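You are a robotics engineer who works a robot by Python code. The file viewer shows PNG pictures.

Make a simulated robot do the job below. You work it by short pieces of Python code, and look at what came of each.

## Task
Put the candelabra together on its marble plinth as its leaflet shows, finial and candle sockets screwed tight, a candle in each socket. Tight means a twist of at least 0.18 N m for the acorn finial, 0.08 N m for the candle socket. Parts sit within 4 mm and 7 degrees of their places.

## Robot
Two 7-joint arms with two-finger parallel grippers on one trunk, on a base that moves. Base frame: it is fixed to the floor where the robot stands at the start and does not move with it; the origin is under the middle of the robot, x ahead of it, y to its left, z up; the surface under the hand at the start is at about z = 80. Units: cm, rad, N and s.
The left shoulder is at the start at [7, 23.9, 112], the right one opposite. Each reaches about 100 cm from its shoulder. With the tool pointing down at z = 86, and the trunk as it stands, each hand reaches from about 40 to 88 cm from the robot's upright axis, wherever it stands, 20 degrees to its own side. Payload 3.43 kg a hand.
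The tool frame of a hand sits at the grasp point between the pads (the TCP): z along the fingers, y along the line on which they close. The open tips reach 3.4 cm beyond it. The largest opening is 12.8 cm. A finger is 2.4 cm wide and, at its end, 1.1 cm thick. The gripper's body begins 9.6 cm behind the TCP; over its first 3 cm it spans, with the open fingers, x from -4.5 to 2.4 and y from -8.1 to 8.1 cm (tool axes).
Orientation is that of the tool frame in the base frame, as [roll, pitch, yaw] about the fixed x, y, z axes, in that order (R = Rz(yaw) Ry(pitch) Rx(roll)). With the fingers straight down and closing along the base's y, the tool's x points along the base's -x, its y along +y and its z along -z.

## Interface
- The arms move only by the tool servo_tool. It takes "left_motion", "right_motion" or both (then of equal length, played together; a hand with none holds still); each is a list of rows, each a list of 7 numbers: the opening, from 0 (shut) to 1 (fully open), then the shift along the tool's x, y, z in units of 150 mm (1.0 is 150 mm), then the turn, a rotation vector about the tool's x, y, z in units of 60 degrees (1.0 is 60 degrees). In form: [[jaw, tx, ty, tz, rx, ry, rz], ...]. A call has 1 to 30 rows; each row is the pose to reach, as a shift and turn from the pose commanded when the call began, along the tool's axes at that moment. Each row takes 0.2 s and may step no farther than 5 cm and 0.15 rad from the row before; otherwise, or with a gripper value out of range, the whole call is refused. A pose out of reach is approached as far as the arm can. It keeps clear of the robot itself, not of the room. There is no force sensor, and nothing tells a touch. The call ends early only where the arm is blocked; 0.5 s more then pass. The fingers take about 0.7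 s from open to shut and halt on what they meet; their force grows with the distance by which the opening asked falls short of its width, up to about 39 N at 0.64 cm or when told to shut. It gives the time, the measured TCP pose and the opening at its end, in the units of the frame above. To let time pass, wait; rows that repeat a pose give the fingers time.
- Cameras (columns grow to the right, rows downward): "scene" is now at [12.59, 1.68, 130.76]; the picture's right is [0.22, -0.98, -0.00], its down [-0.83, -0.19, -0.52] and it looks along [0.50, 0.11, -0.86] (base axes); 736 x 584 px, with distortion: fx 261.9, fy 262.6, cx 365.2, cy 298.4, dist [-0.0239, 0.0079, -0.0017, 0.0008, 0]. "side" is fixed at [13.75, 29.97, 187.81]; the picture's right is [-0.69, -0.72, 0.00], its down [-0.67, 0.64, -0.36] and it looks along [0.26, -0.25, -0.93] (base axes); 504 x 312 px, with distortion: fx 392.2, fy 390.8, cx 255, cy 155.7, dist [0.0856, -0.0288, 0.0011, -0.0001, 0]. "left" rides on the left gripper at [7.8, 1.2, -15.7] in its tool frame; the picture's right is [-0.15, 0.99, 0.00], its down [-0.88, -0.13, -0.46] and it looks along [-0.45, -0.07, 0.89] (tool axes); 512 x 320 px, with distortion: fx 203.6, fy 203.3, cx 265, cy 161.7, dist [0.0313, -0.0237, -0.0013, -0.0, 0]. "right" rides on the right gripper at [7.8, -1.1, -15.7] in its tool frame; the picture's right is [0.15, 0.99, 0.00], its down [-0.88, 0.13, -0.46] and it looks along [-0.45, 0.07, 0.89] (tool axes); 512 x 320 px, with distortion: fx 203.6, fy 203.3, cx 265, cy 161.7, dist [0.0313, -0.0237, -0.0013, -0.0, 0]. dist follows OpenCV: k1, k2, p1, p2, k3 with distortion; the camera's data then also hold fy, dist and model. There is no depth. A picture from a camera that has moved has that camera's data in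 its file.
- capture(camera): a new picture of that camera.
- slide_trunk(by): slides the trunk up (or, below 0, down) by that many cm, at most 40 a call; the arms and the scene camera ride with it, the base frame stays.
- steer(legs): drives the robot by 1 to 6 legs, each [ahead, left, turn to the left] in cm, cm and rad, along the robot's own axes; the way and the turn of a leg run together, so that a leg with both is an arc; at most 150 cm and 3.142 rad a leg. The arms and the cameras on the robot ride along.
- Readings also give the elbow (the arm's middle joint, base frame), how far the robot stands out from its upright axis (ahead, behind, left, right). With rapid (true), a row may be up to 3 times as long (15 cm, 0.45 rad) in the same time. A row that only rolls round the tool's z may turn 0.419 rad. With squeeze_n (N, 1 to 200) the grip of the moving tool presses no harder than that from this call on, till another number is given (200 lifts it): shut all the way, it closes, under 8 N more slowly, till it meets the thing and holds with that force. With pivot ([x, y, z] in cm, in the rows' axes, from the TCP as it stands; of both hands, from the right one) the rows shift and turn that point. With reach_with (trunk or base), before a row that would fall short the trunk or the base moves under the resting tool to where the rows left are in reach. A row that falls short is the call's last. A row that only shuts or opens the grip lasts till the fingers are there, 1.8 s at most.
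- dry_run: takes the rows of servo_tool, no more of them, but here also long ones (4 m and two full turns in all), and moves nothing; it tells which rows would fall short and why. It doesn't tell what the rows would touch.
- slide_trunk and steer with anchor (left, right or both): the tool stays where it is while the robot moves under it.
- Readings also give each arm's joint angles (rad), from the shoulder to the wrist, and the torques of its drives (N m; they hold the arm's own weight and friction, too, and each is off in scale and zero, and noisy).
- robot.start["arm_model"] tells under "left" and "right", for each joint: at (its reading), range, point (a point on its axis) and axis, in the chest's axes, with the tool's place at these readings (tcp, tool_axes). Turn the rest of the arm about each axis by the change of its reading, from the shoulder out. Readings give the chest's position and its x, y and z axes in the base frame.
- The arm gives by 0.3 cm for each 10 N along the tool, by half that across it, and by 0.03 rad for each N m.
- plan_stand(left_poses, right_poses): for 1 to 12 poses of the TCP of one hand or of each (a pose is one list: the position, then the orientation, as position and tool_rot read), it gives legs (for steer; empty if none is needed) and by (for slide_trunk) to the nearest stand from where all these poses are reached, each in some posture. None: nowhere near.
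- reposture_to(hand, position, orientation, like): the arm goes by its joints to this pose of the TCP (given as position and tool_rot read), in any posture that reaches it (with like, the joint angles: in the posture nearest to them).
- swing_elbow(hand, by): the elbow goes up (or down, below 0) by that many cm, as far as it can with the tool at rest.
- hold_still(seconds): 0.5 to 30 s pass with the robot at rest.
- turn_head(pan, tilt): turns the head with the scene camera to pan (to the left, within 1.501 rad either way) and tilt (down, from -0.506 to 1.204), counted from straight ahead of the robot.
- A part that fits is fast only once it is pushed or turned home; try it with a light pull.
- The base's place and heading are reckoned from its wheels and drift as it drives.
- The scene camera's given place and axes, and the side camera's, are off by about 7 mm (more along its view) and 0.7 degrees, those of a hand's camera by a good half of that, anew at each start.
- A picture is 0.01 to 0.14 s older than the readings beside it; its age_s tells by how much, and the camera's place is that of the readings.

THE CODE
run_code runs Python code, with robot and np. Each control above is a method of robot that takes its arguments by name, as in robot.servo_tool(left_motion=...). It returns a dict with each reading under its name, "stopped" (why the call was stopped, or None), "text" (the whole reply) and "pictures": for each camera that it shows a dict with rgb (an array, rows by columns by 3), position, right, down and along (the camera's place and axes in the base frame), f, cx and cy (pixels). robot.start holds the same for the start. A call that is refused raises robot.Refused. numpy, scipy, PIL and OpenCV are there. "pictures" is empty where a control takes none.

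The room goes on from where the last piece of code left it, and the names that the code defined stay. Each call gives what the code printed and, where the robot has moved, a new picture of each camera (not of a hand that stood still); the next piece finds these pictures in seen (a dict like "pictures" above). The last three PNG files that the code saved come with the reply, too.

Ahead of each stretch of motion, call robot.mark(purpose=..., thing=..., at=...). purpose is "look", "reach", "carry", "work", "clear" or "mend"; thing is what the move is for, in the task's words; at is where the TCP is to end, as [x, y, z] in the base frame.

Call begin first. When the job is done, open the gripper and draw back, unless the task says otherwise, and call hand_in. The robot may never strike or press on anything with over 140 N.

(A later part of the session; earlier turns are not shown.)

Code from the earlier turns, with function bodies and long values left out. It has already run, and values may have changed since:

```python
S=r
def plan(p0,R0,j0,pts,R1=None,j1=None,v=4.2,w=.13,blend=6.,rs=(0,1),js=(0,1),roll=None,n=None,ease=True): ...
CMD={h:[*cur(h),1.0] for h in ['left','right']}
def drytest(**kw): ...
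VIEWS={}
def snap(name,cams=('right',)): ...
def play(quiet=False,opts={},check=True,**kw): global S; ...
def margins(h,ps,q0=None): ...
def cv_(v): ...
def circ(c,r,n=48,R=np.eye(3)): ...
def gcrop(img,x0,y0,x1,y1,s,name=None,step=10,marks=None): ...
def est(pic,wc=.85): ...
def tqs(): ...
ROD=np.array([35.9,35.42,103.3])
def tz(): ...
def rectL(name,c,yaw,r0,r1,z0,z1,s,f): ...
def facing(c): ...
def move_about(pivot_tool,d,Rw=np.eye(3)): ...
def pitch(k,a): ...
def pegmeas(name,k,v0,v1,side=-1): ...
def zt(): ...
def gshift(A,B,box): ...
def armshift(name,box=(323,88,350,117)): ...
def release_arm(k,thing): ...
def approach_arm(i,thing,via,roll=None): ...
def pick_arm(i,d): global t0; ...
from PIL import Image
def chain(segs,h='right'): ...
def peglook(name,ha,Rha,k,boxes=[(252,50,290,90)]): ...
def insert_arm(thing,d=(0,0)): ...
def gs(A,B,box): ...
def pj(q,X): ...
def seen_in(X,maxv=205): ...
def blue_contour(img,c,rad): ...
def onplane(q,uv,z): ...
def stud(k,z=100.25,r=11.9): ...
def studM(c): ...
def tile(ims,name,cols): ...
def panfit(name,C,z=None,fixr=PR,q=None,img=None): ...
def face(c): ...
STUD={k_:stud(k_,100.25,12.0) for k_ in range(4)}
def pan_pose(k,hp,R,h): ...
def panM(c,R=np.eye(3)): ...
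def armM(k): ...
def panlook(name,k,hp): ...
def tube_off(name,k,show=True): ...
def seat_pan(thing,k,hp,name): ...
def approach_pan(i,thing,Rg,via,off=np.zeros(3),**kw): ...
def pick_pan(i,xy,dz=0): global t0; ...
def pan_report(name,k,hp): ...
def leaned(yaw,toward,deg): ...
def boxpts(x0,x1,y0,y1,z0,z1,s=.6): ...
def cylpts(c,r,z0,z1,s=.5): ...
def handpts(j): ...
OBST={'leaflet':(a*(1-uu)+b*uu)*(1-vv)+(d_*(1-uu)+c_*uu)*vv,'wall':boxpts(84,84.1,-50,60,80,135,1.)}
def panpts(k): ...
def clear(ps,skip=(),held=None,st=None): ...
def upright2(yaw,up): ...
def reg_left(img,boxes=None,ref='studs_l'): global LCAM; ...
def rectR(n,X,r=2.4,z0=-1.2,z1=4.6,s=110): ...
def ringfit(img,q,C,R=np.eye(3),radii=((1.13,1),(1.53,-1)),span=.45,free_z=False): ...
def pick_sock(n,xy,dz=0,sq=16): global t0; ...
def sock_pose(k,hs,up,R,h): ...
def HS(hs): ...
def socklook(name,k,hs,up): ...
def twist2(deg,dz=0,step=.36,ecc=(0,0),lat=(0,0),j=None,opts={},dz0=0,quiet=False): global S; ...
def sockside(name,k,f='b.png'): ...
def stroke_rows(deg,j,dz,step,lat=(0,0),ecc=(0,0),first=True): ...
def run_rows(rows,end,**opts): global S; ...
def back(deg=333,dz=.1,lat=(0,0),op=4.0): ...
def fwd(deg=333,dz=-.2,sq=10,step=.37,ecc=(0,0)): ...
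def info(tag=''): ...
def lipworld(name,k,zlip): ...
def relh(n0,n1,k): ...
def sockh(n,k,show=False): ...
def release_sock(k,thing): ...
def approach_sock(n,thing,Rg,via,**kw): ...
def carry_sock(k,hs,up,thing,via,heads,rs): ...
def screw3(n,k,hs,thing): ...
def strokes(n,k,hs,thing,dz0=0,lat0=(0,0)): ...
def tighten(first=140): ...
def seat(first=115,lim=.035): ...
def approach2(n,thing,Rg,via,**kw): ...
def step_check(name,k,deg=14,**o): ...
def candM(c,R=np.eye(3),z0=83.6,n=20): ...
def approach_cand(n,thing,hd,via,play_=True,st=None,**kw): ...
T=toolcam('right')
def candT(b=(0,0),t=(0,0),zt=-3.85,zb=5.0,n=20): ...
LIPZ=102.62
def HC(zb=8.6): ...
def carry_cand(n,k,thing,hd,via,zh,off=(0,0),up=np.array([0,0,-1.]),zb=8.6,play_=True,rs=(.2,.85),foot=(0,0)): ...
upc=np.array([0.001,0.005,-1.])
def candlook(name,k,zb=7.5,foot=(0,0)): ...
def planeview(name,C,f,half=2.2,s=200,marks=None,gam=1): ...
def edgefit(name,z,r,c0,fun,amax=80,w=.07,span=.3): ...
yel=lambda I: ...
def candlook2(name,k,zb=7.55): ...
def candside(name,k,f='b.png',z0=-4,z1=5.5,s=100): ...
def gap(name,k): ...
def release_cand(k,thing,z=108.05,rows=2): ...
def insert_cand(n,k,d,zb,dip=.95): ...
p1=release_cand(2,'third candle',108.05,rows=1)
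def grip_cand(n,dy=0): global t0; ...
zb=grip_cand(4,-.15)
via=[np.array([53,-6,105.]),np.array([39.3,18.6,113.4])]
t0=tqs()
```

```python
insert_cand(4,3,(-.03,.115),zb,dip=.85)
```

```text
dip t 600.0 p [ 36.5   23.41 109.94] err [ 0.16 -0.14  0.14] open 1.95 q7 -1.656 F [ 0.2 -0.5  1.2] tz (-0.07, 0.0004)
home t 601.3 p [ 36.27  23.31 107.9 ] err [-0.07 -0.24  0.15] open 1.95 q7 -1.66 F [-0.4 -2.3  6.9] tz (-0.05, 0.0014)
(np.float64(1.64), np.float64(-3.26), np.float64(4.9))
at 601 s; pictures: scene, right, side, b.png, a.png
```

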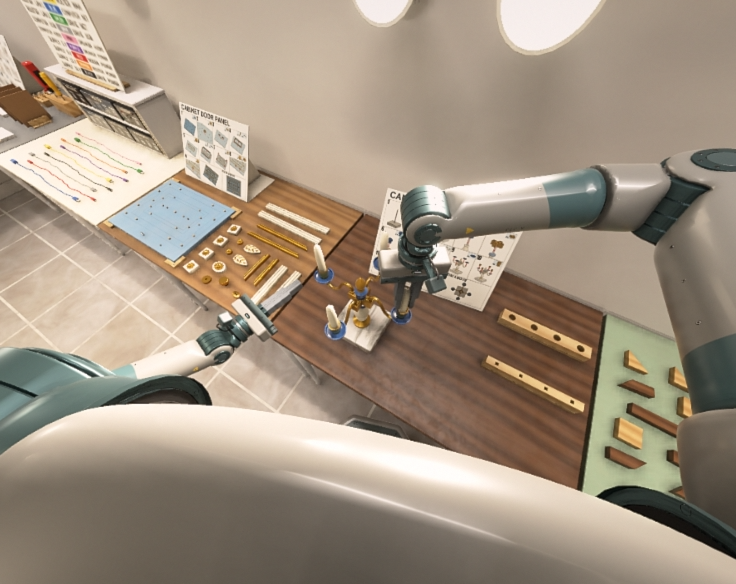

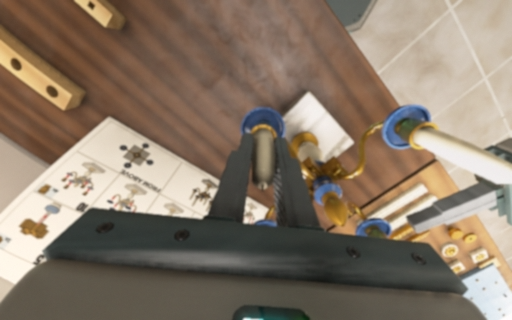

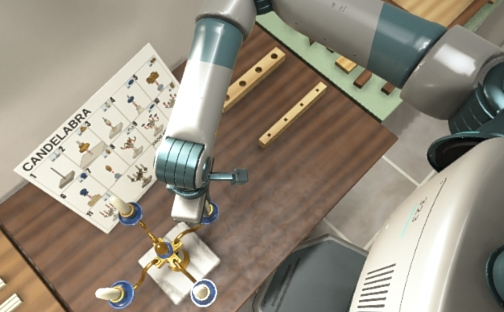

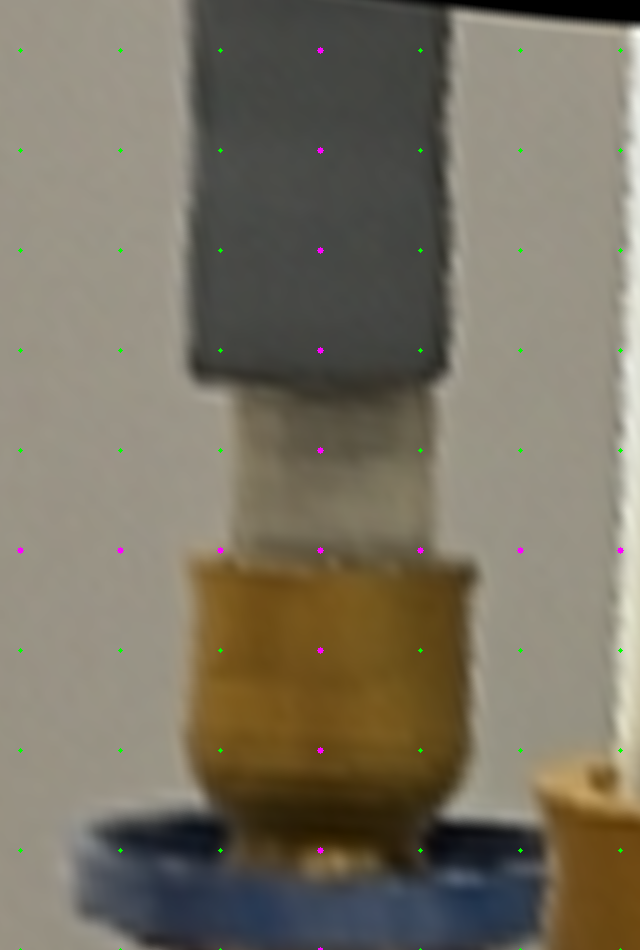

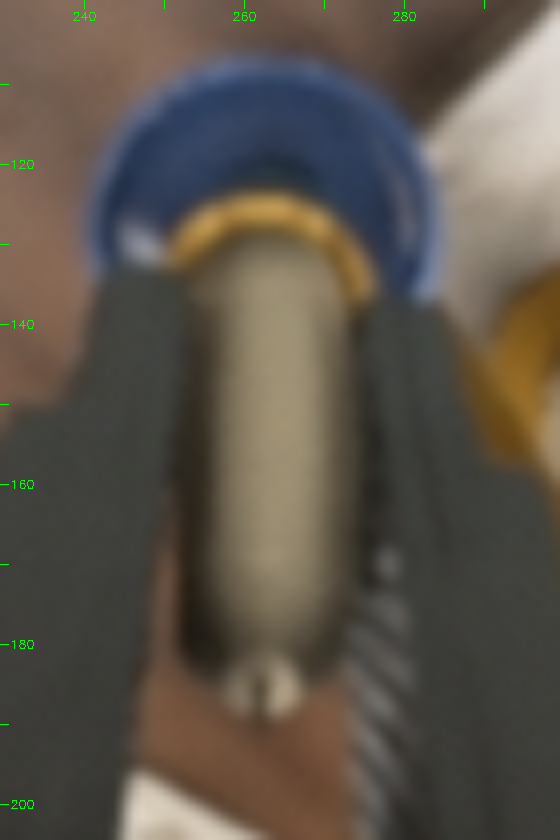

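```python
v=snap('pre_end',('left','right'))
pL,RL,jL=CMD['left']; pr,Rr,_=CMD['right']; p1=np.r_[pr[:2],108.0]
OBST['lit3']=np.vstack([cylpts(STUD[3],1.1,102.6,110.8),cylpts(STUD[3],.7,110.8,112.7)])
st=[p1,Rr,4.4/12.8]; pe=np.array([44.,-2.,115.])
psr=plan(*st,[p1+[0,0,11.5],pe],Rr,1.0,blend=3.2,js=(.4,.95))
peL=pL-RL[:,2]*13+[0,0,2]
psl=plan(pL,RL,jL,[peL],RL,1.0,js=(.3,1),n=len(psr))
print(len(psr),clear(psr,st=st),margins('right',psr),margins('left',psl),peL); t=drytest(right=psr,left=psl); print(t)
assert t.startswith('every') or 'short' not in t
release_cand(3,'fourth candle',108.0,rows=2)
robot.mark(purpose='clear',thing='candelabra',at=list(map(float,pe)))
play(right=psr,left=psl)
v=snap('end',('left','right','scene','side'))
gcrop(v['left']['rgb'],250,0,470,190,7,'a.png')
gcrop(v['scene']['rgb'],290,220,440,360,9,'b.png')
gcrop(v['side']['rgb'],80,180,240,312,9,'c.png')
```

```text
11 {'sock3': (2.2, 0), 'lit3': (1.0, 0)} [45.4, 44.9, 44.7, 43.5, 41.4, 39.6, 38.2, 37.2, 36.6, 36.5, 36.5] [50.4, 50.1, 49.8, 49.6, 49.4, 49.2, 49.1, 49.0, 48.9, 48.9, 48.9] [14.409 55.868 99.985]
every row is in reach
right t 604.9 p [ 43.98  -2.08 115.02] err [-0.02 -0.08  0.02] rerr [ 0.003 -0.006  0.003] open 12.77 chest z 140.22 
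    q [1.637, 1.033, -1.703, 2.367, -1.604, 1.487, -2.122] tq [19.33, -0.39, 6.29, -0.62, 0.32, 0.28, -0.16]
left t 604.9 p [14.49 55.63 99.75] err [ 0.08 -0.24 -0.24] rerr [-0.006  0.002  0.001] open 12.76 chest z 140.22 
    q [-0.77, 1.143, -0.297, 1.953, -2.372, -0.763, -0.108] tq [-1.14, 12.54, 6.26, 5.25, -0.25, -1.03, -0.12]
at 605 s; pictures: scene, right, left, side, a.png, b.png, c.png
```

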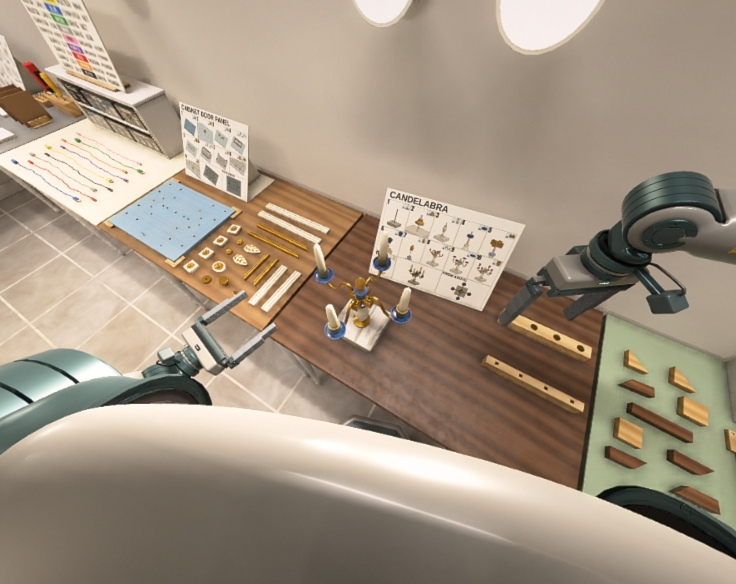

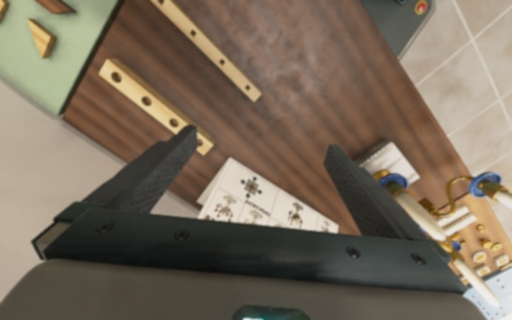

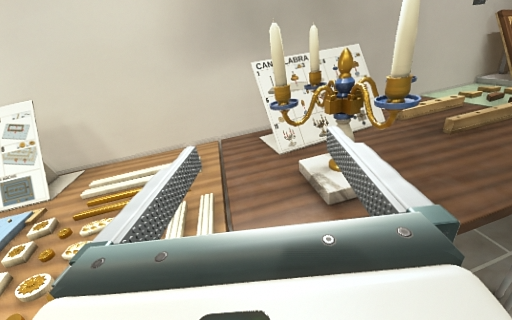

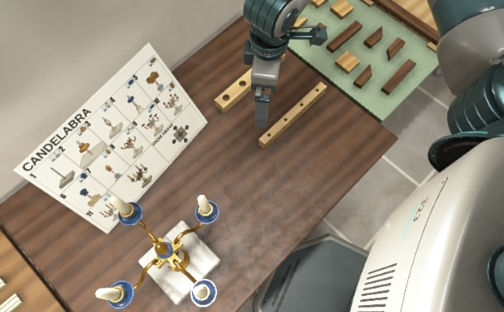

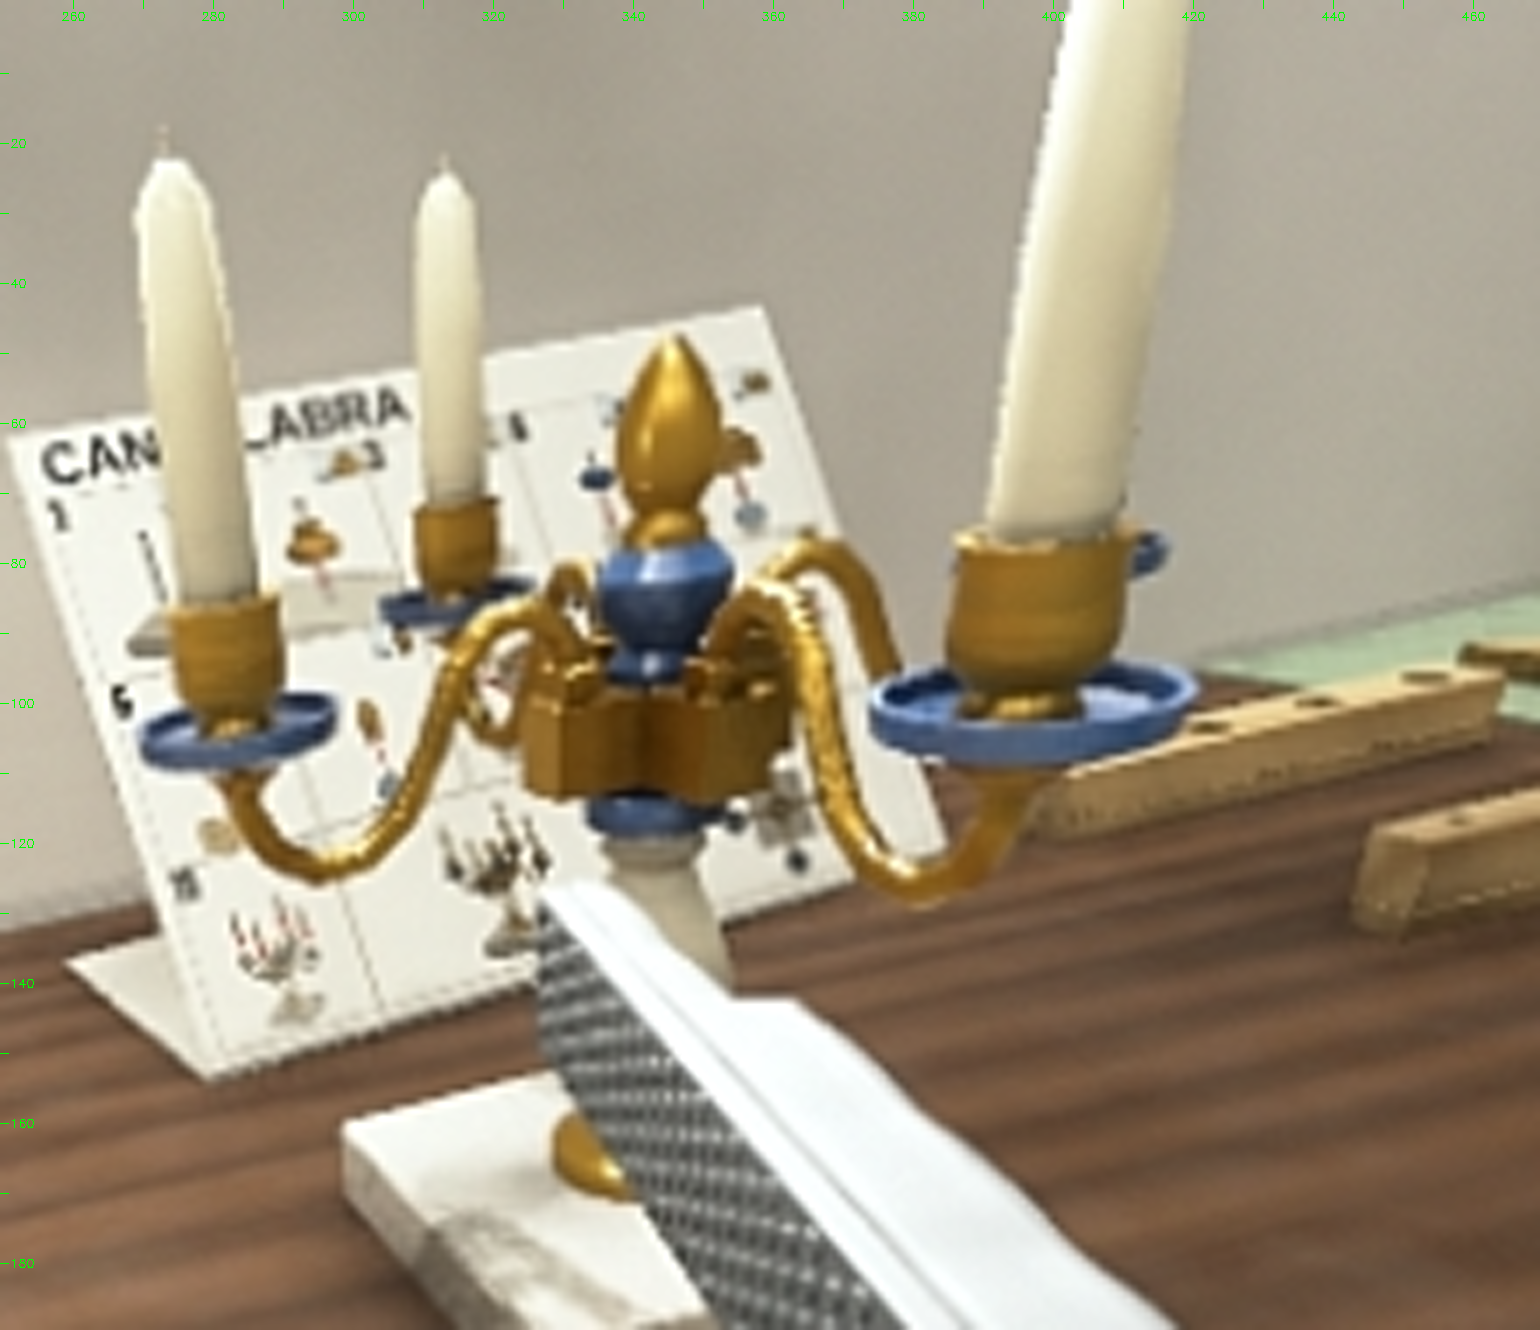

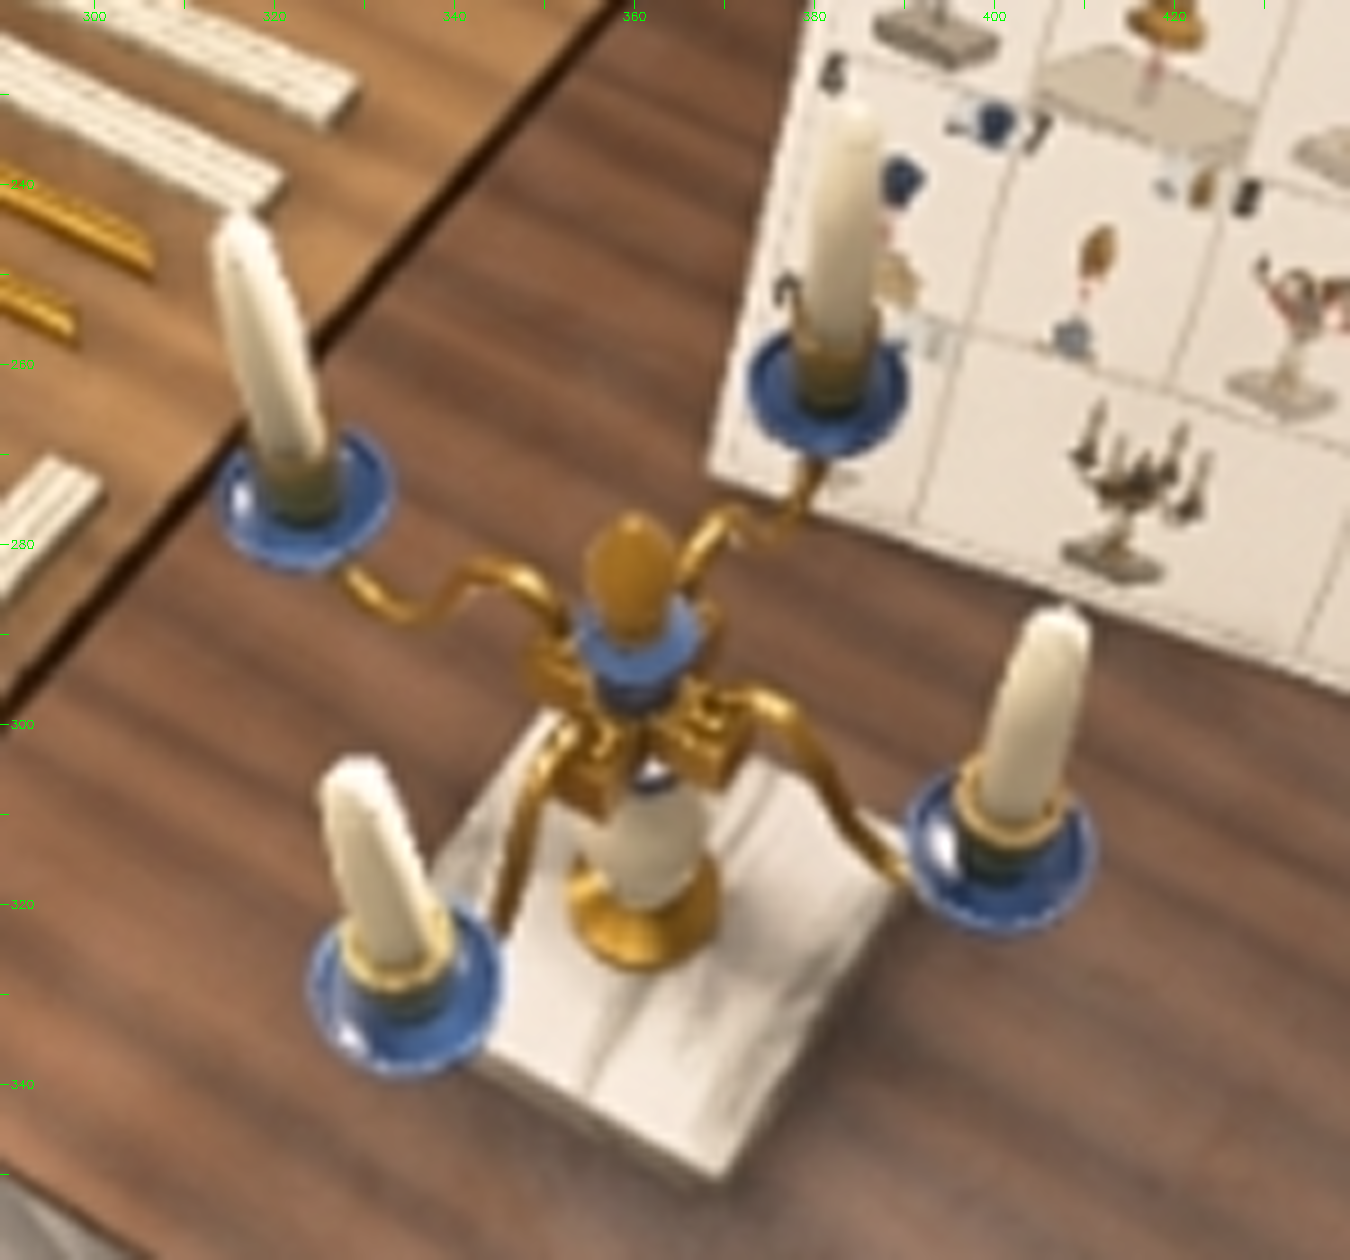

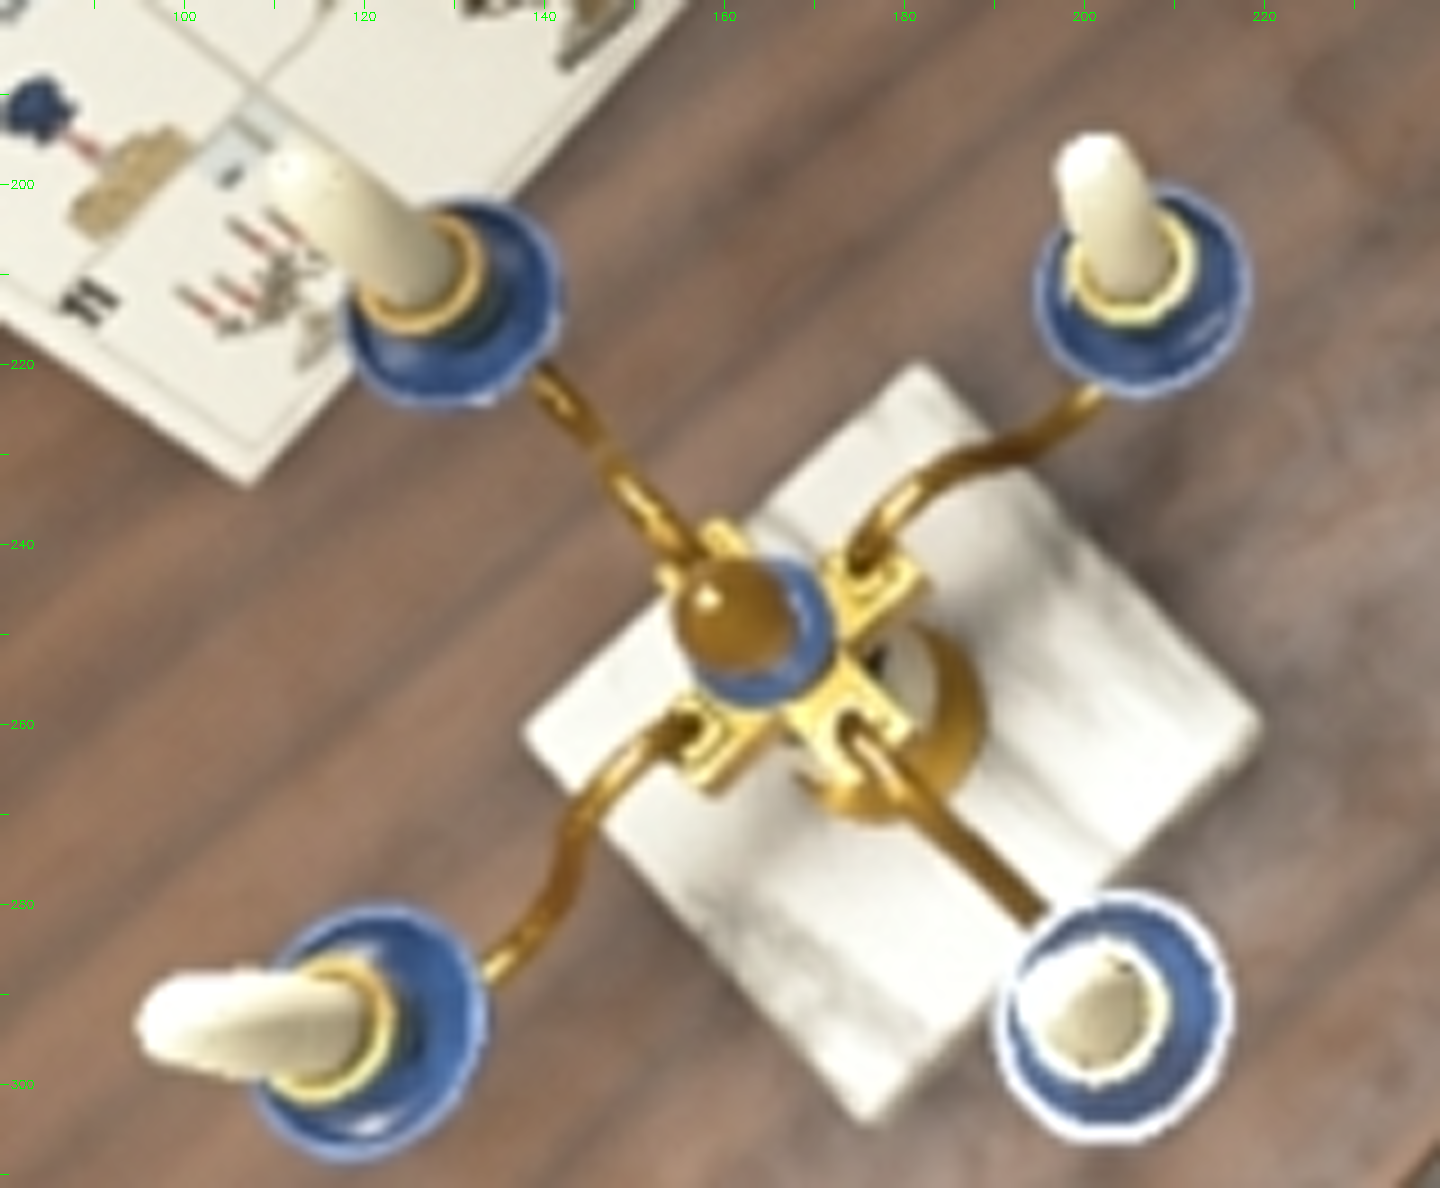

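```python
def ideal():
    M=[]
    for k in range(4):
        c=stud(k,100.25,12)[:2]
        M+=[circ(np.r_[c,99.87],2.7,24),circ(np.r_[c,LIPZ],1.53,16),circ(np.r_[c,110.4],.86,12),circ(np.r_[c,111.85],.42,8)]
    M+=[np.array([[ROD[0],ROD[1],106.8]])]
    return np.vstack(M)
M=ideal()
for nm,box,s,f in (('end_d',(80,180,240,312),9,'c.png'),('end_l',(250,0,440,150),8,'a.png')):
    try: q=cv_(nm)
    except Exception as e: print(nm,e); q=VIEWS[nm]
    if nm=='end_d':
        # line the model up on the four pans (the side camera's given pose is off by some mm)
        uv=pj(q,M); pans=pj(q,np.array([np.r_[stud(k,100.25,12)[:2],99.87] for k in range(4)]))
        obs=np.array([[80+455/9,180+303/9],[80+367/9,180+1033/9],[80+1114/9,180+1016/9],[80+1142/9,180+291/9]])-.5
        print('pan residual px',(obs-pans).round(2)); uv=uv+(obs-pans).mean(0)
    else: uv=pj(q,M)
    gcrop(VIEWS[nm]['rgb'],*box,s,f,marks=uv)
A=robot.start['pictures']['side']['rgb']; B=VIEWS['end_d']['rgb']
Image.fromarray(np.hstack([A,B,(A//2+B//2)])).resize((504*3*4//3,312*4//3)).save('b.png')
```

```text
pan residual px [[-0.48  0.07]
 [-0.51  0.33]
 [ 0.15  0.23]
 [-0.07 -0.26]]
at 605 s; pictures: c.png, a.png
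```

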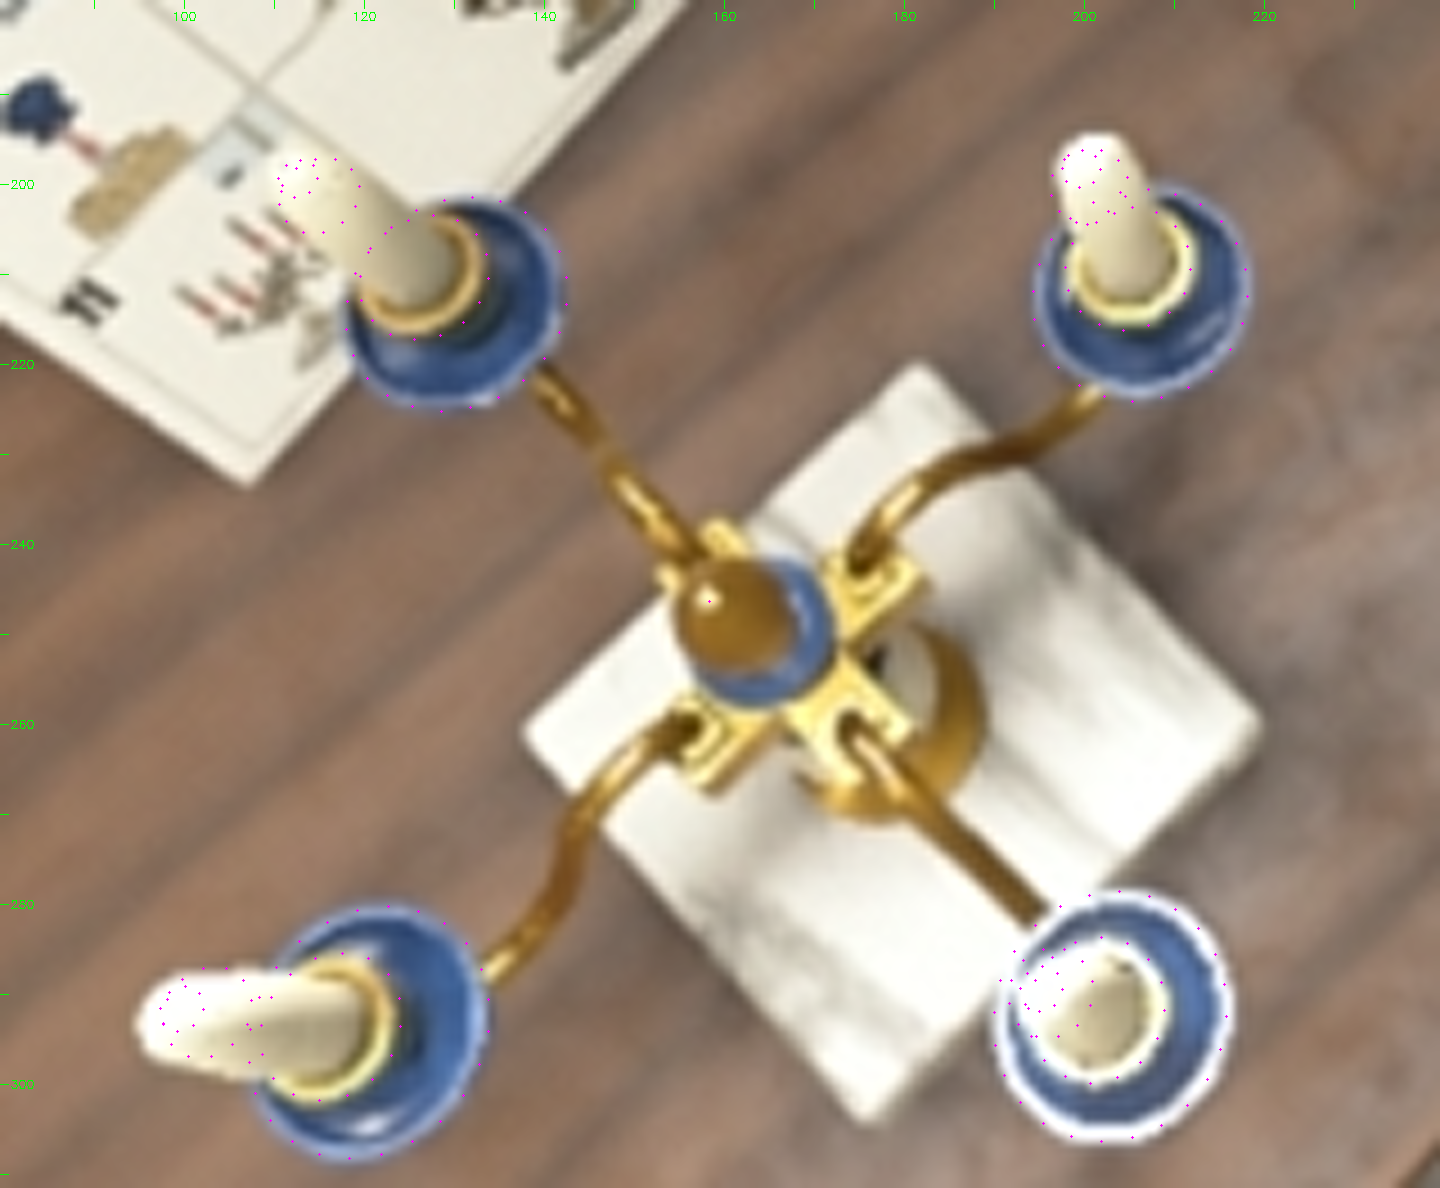

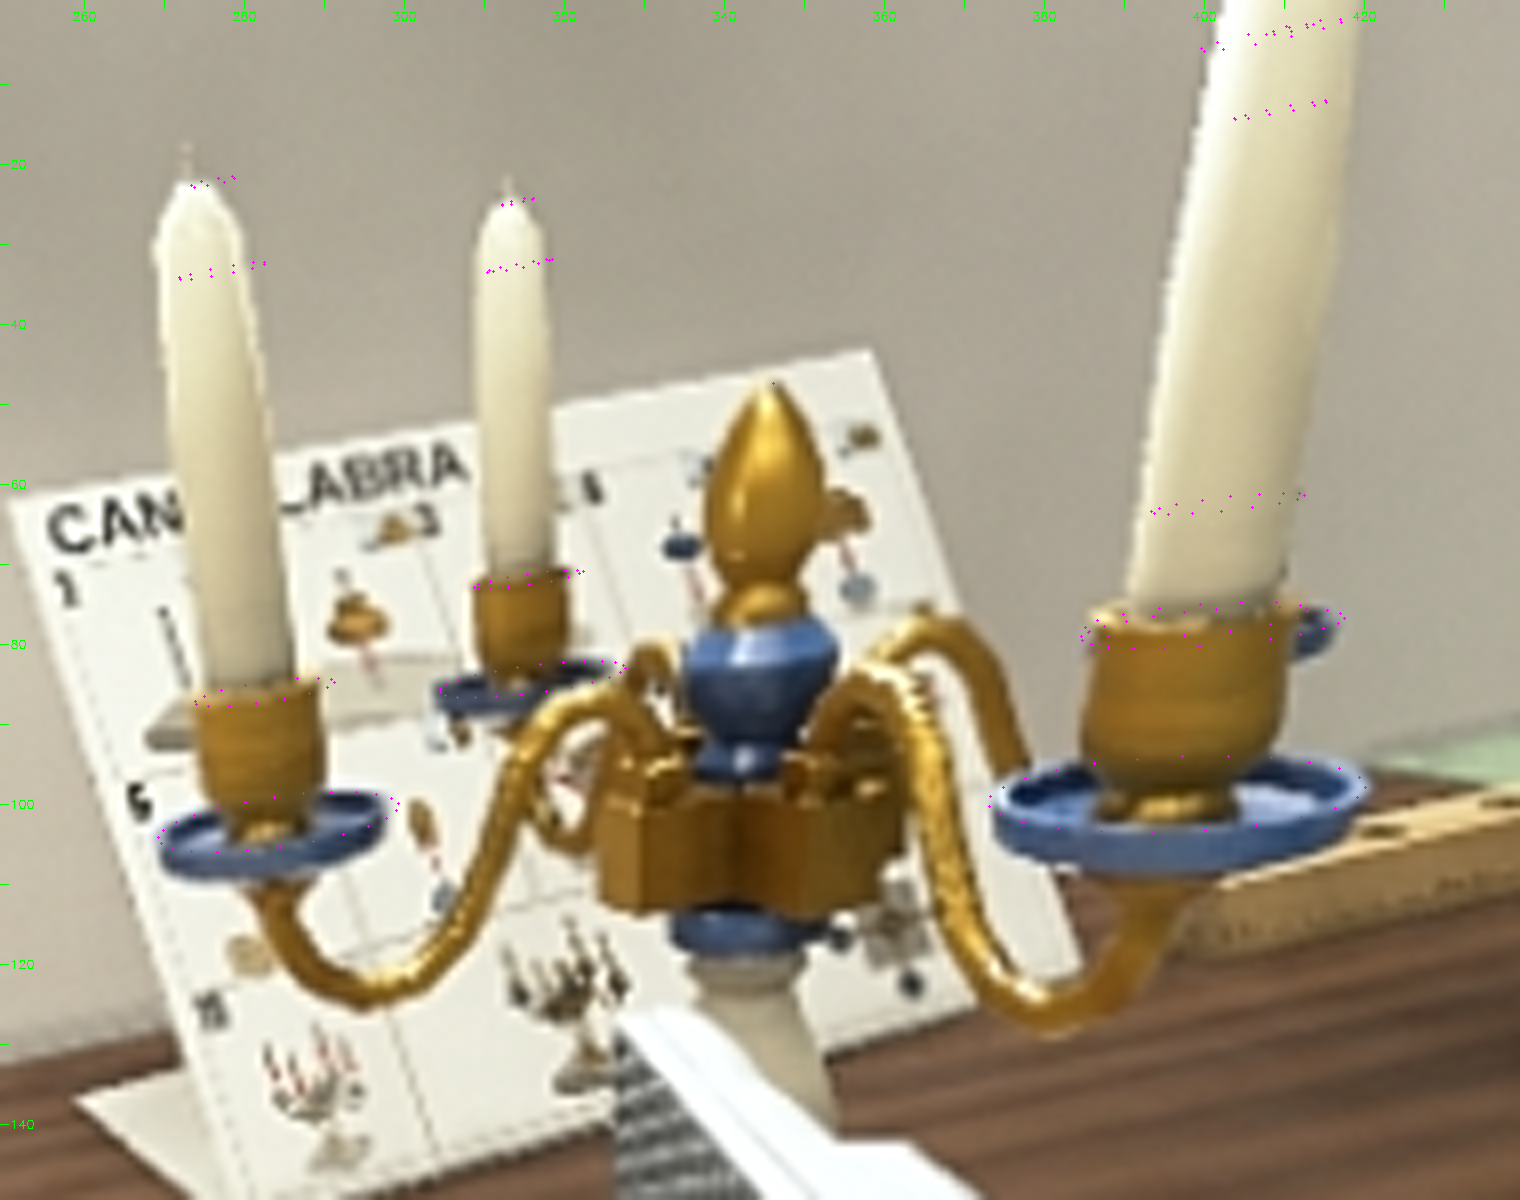

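View /workdir/runs/start0/b.png

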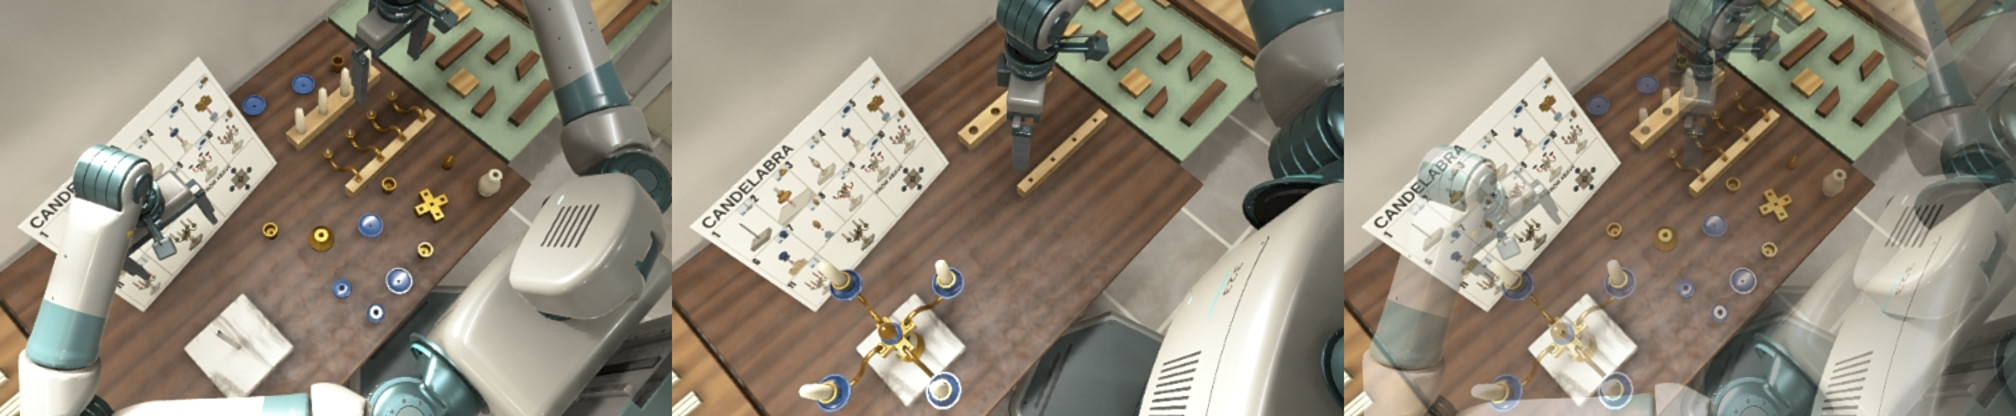

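Request:
hand_in()

```text
Handed in.
```

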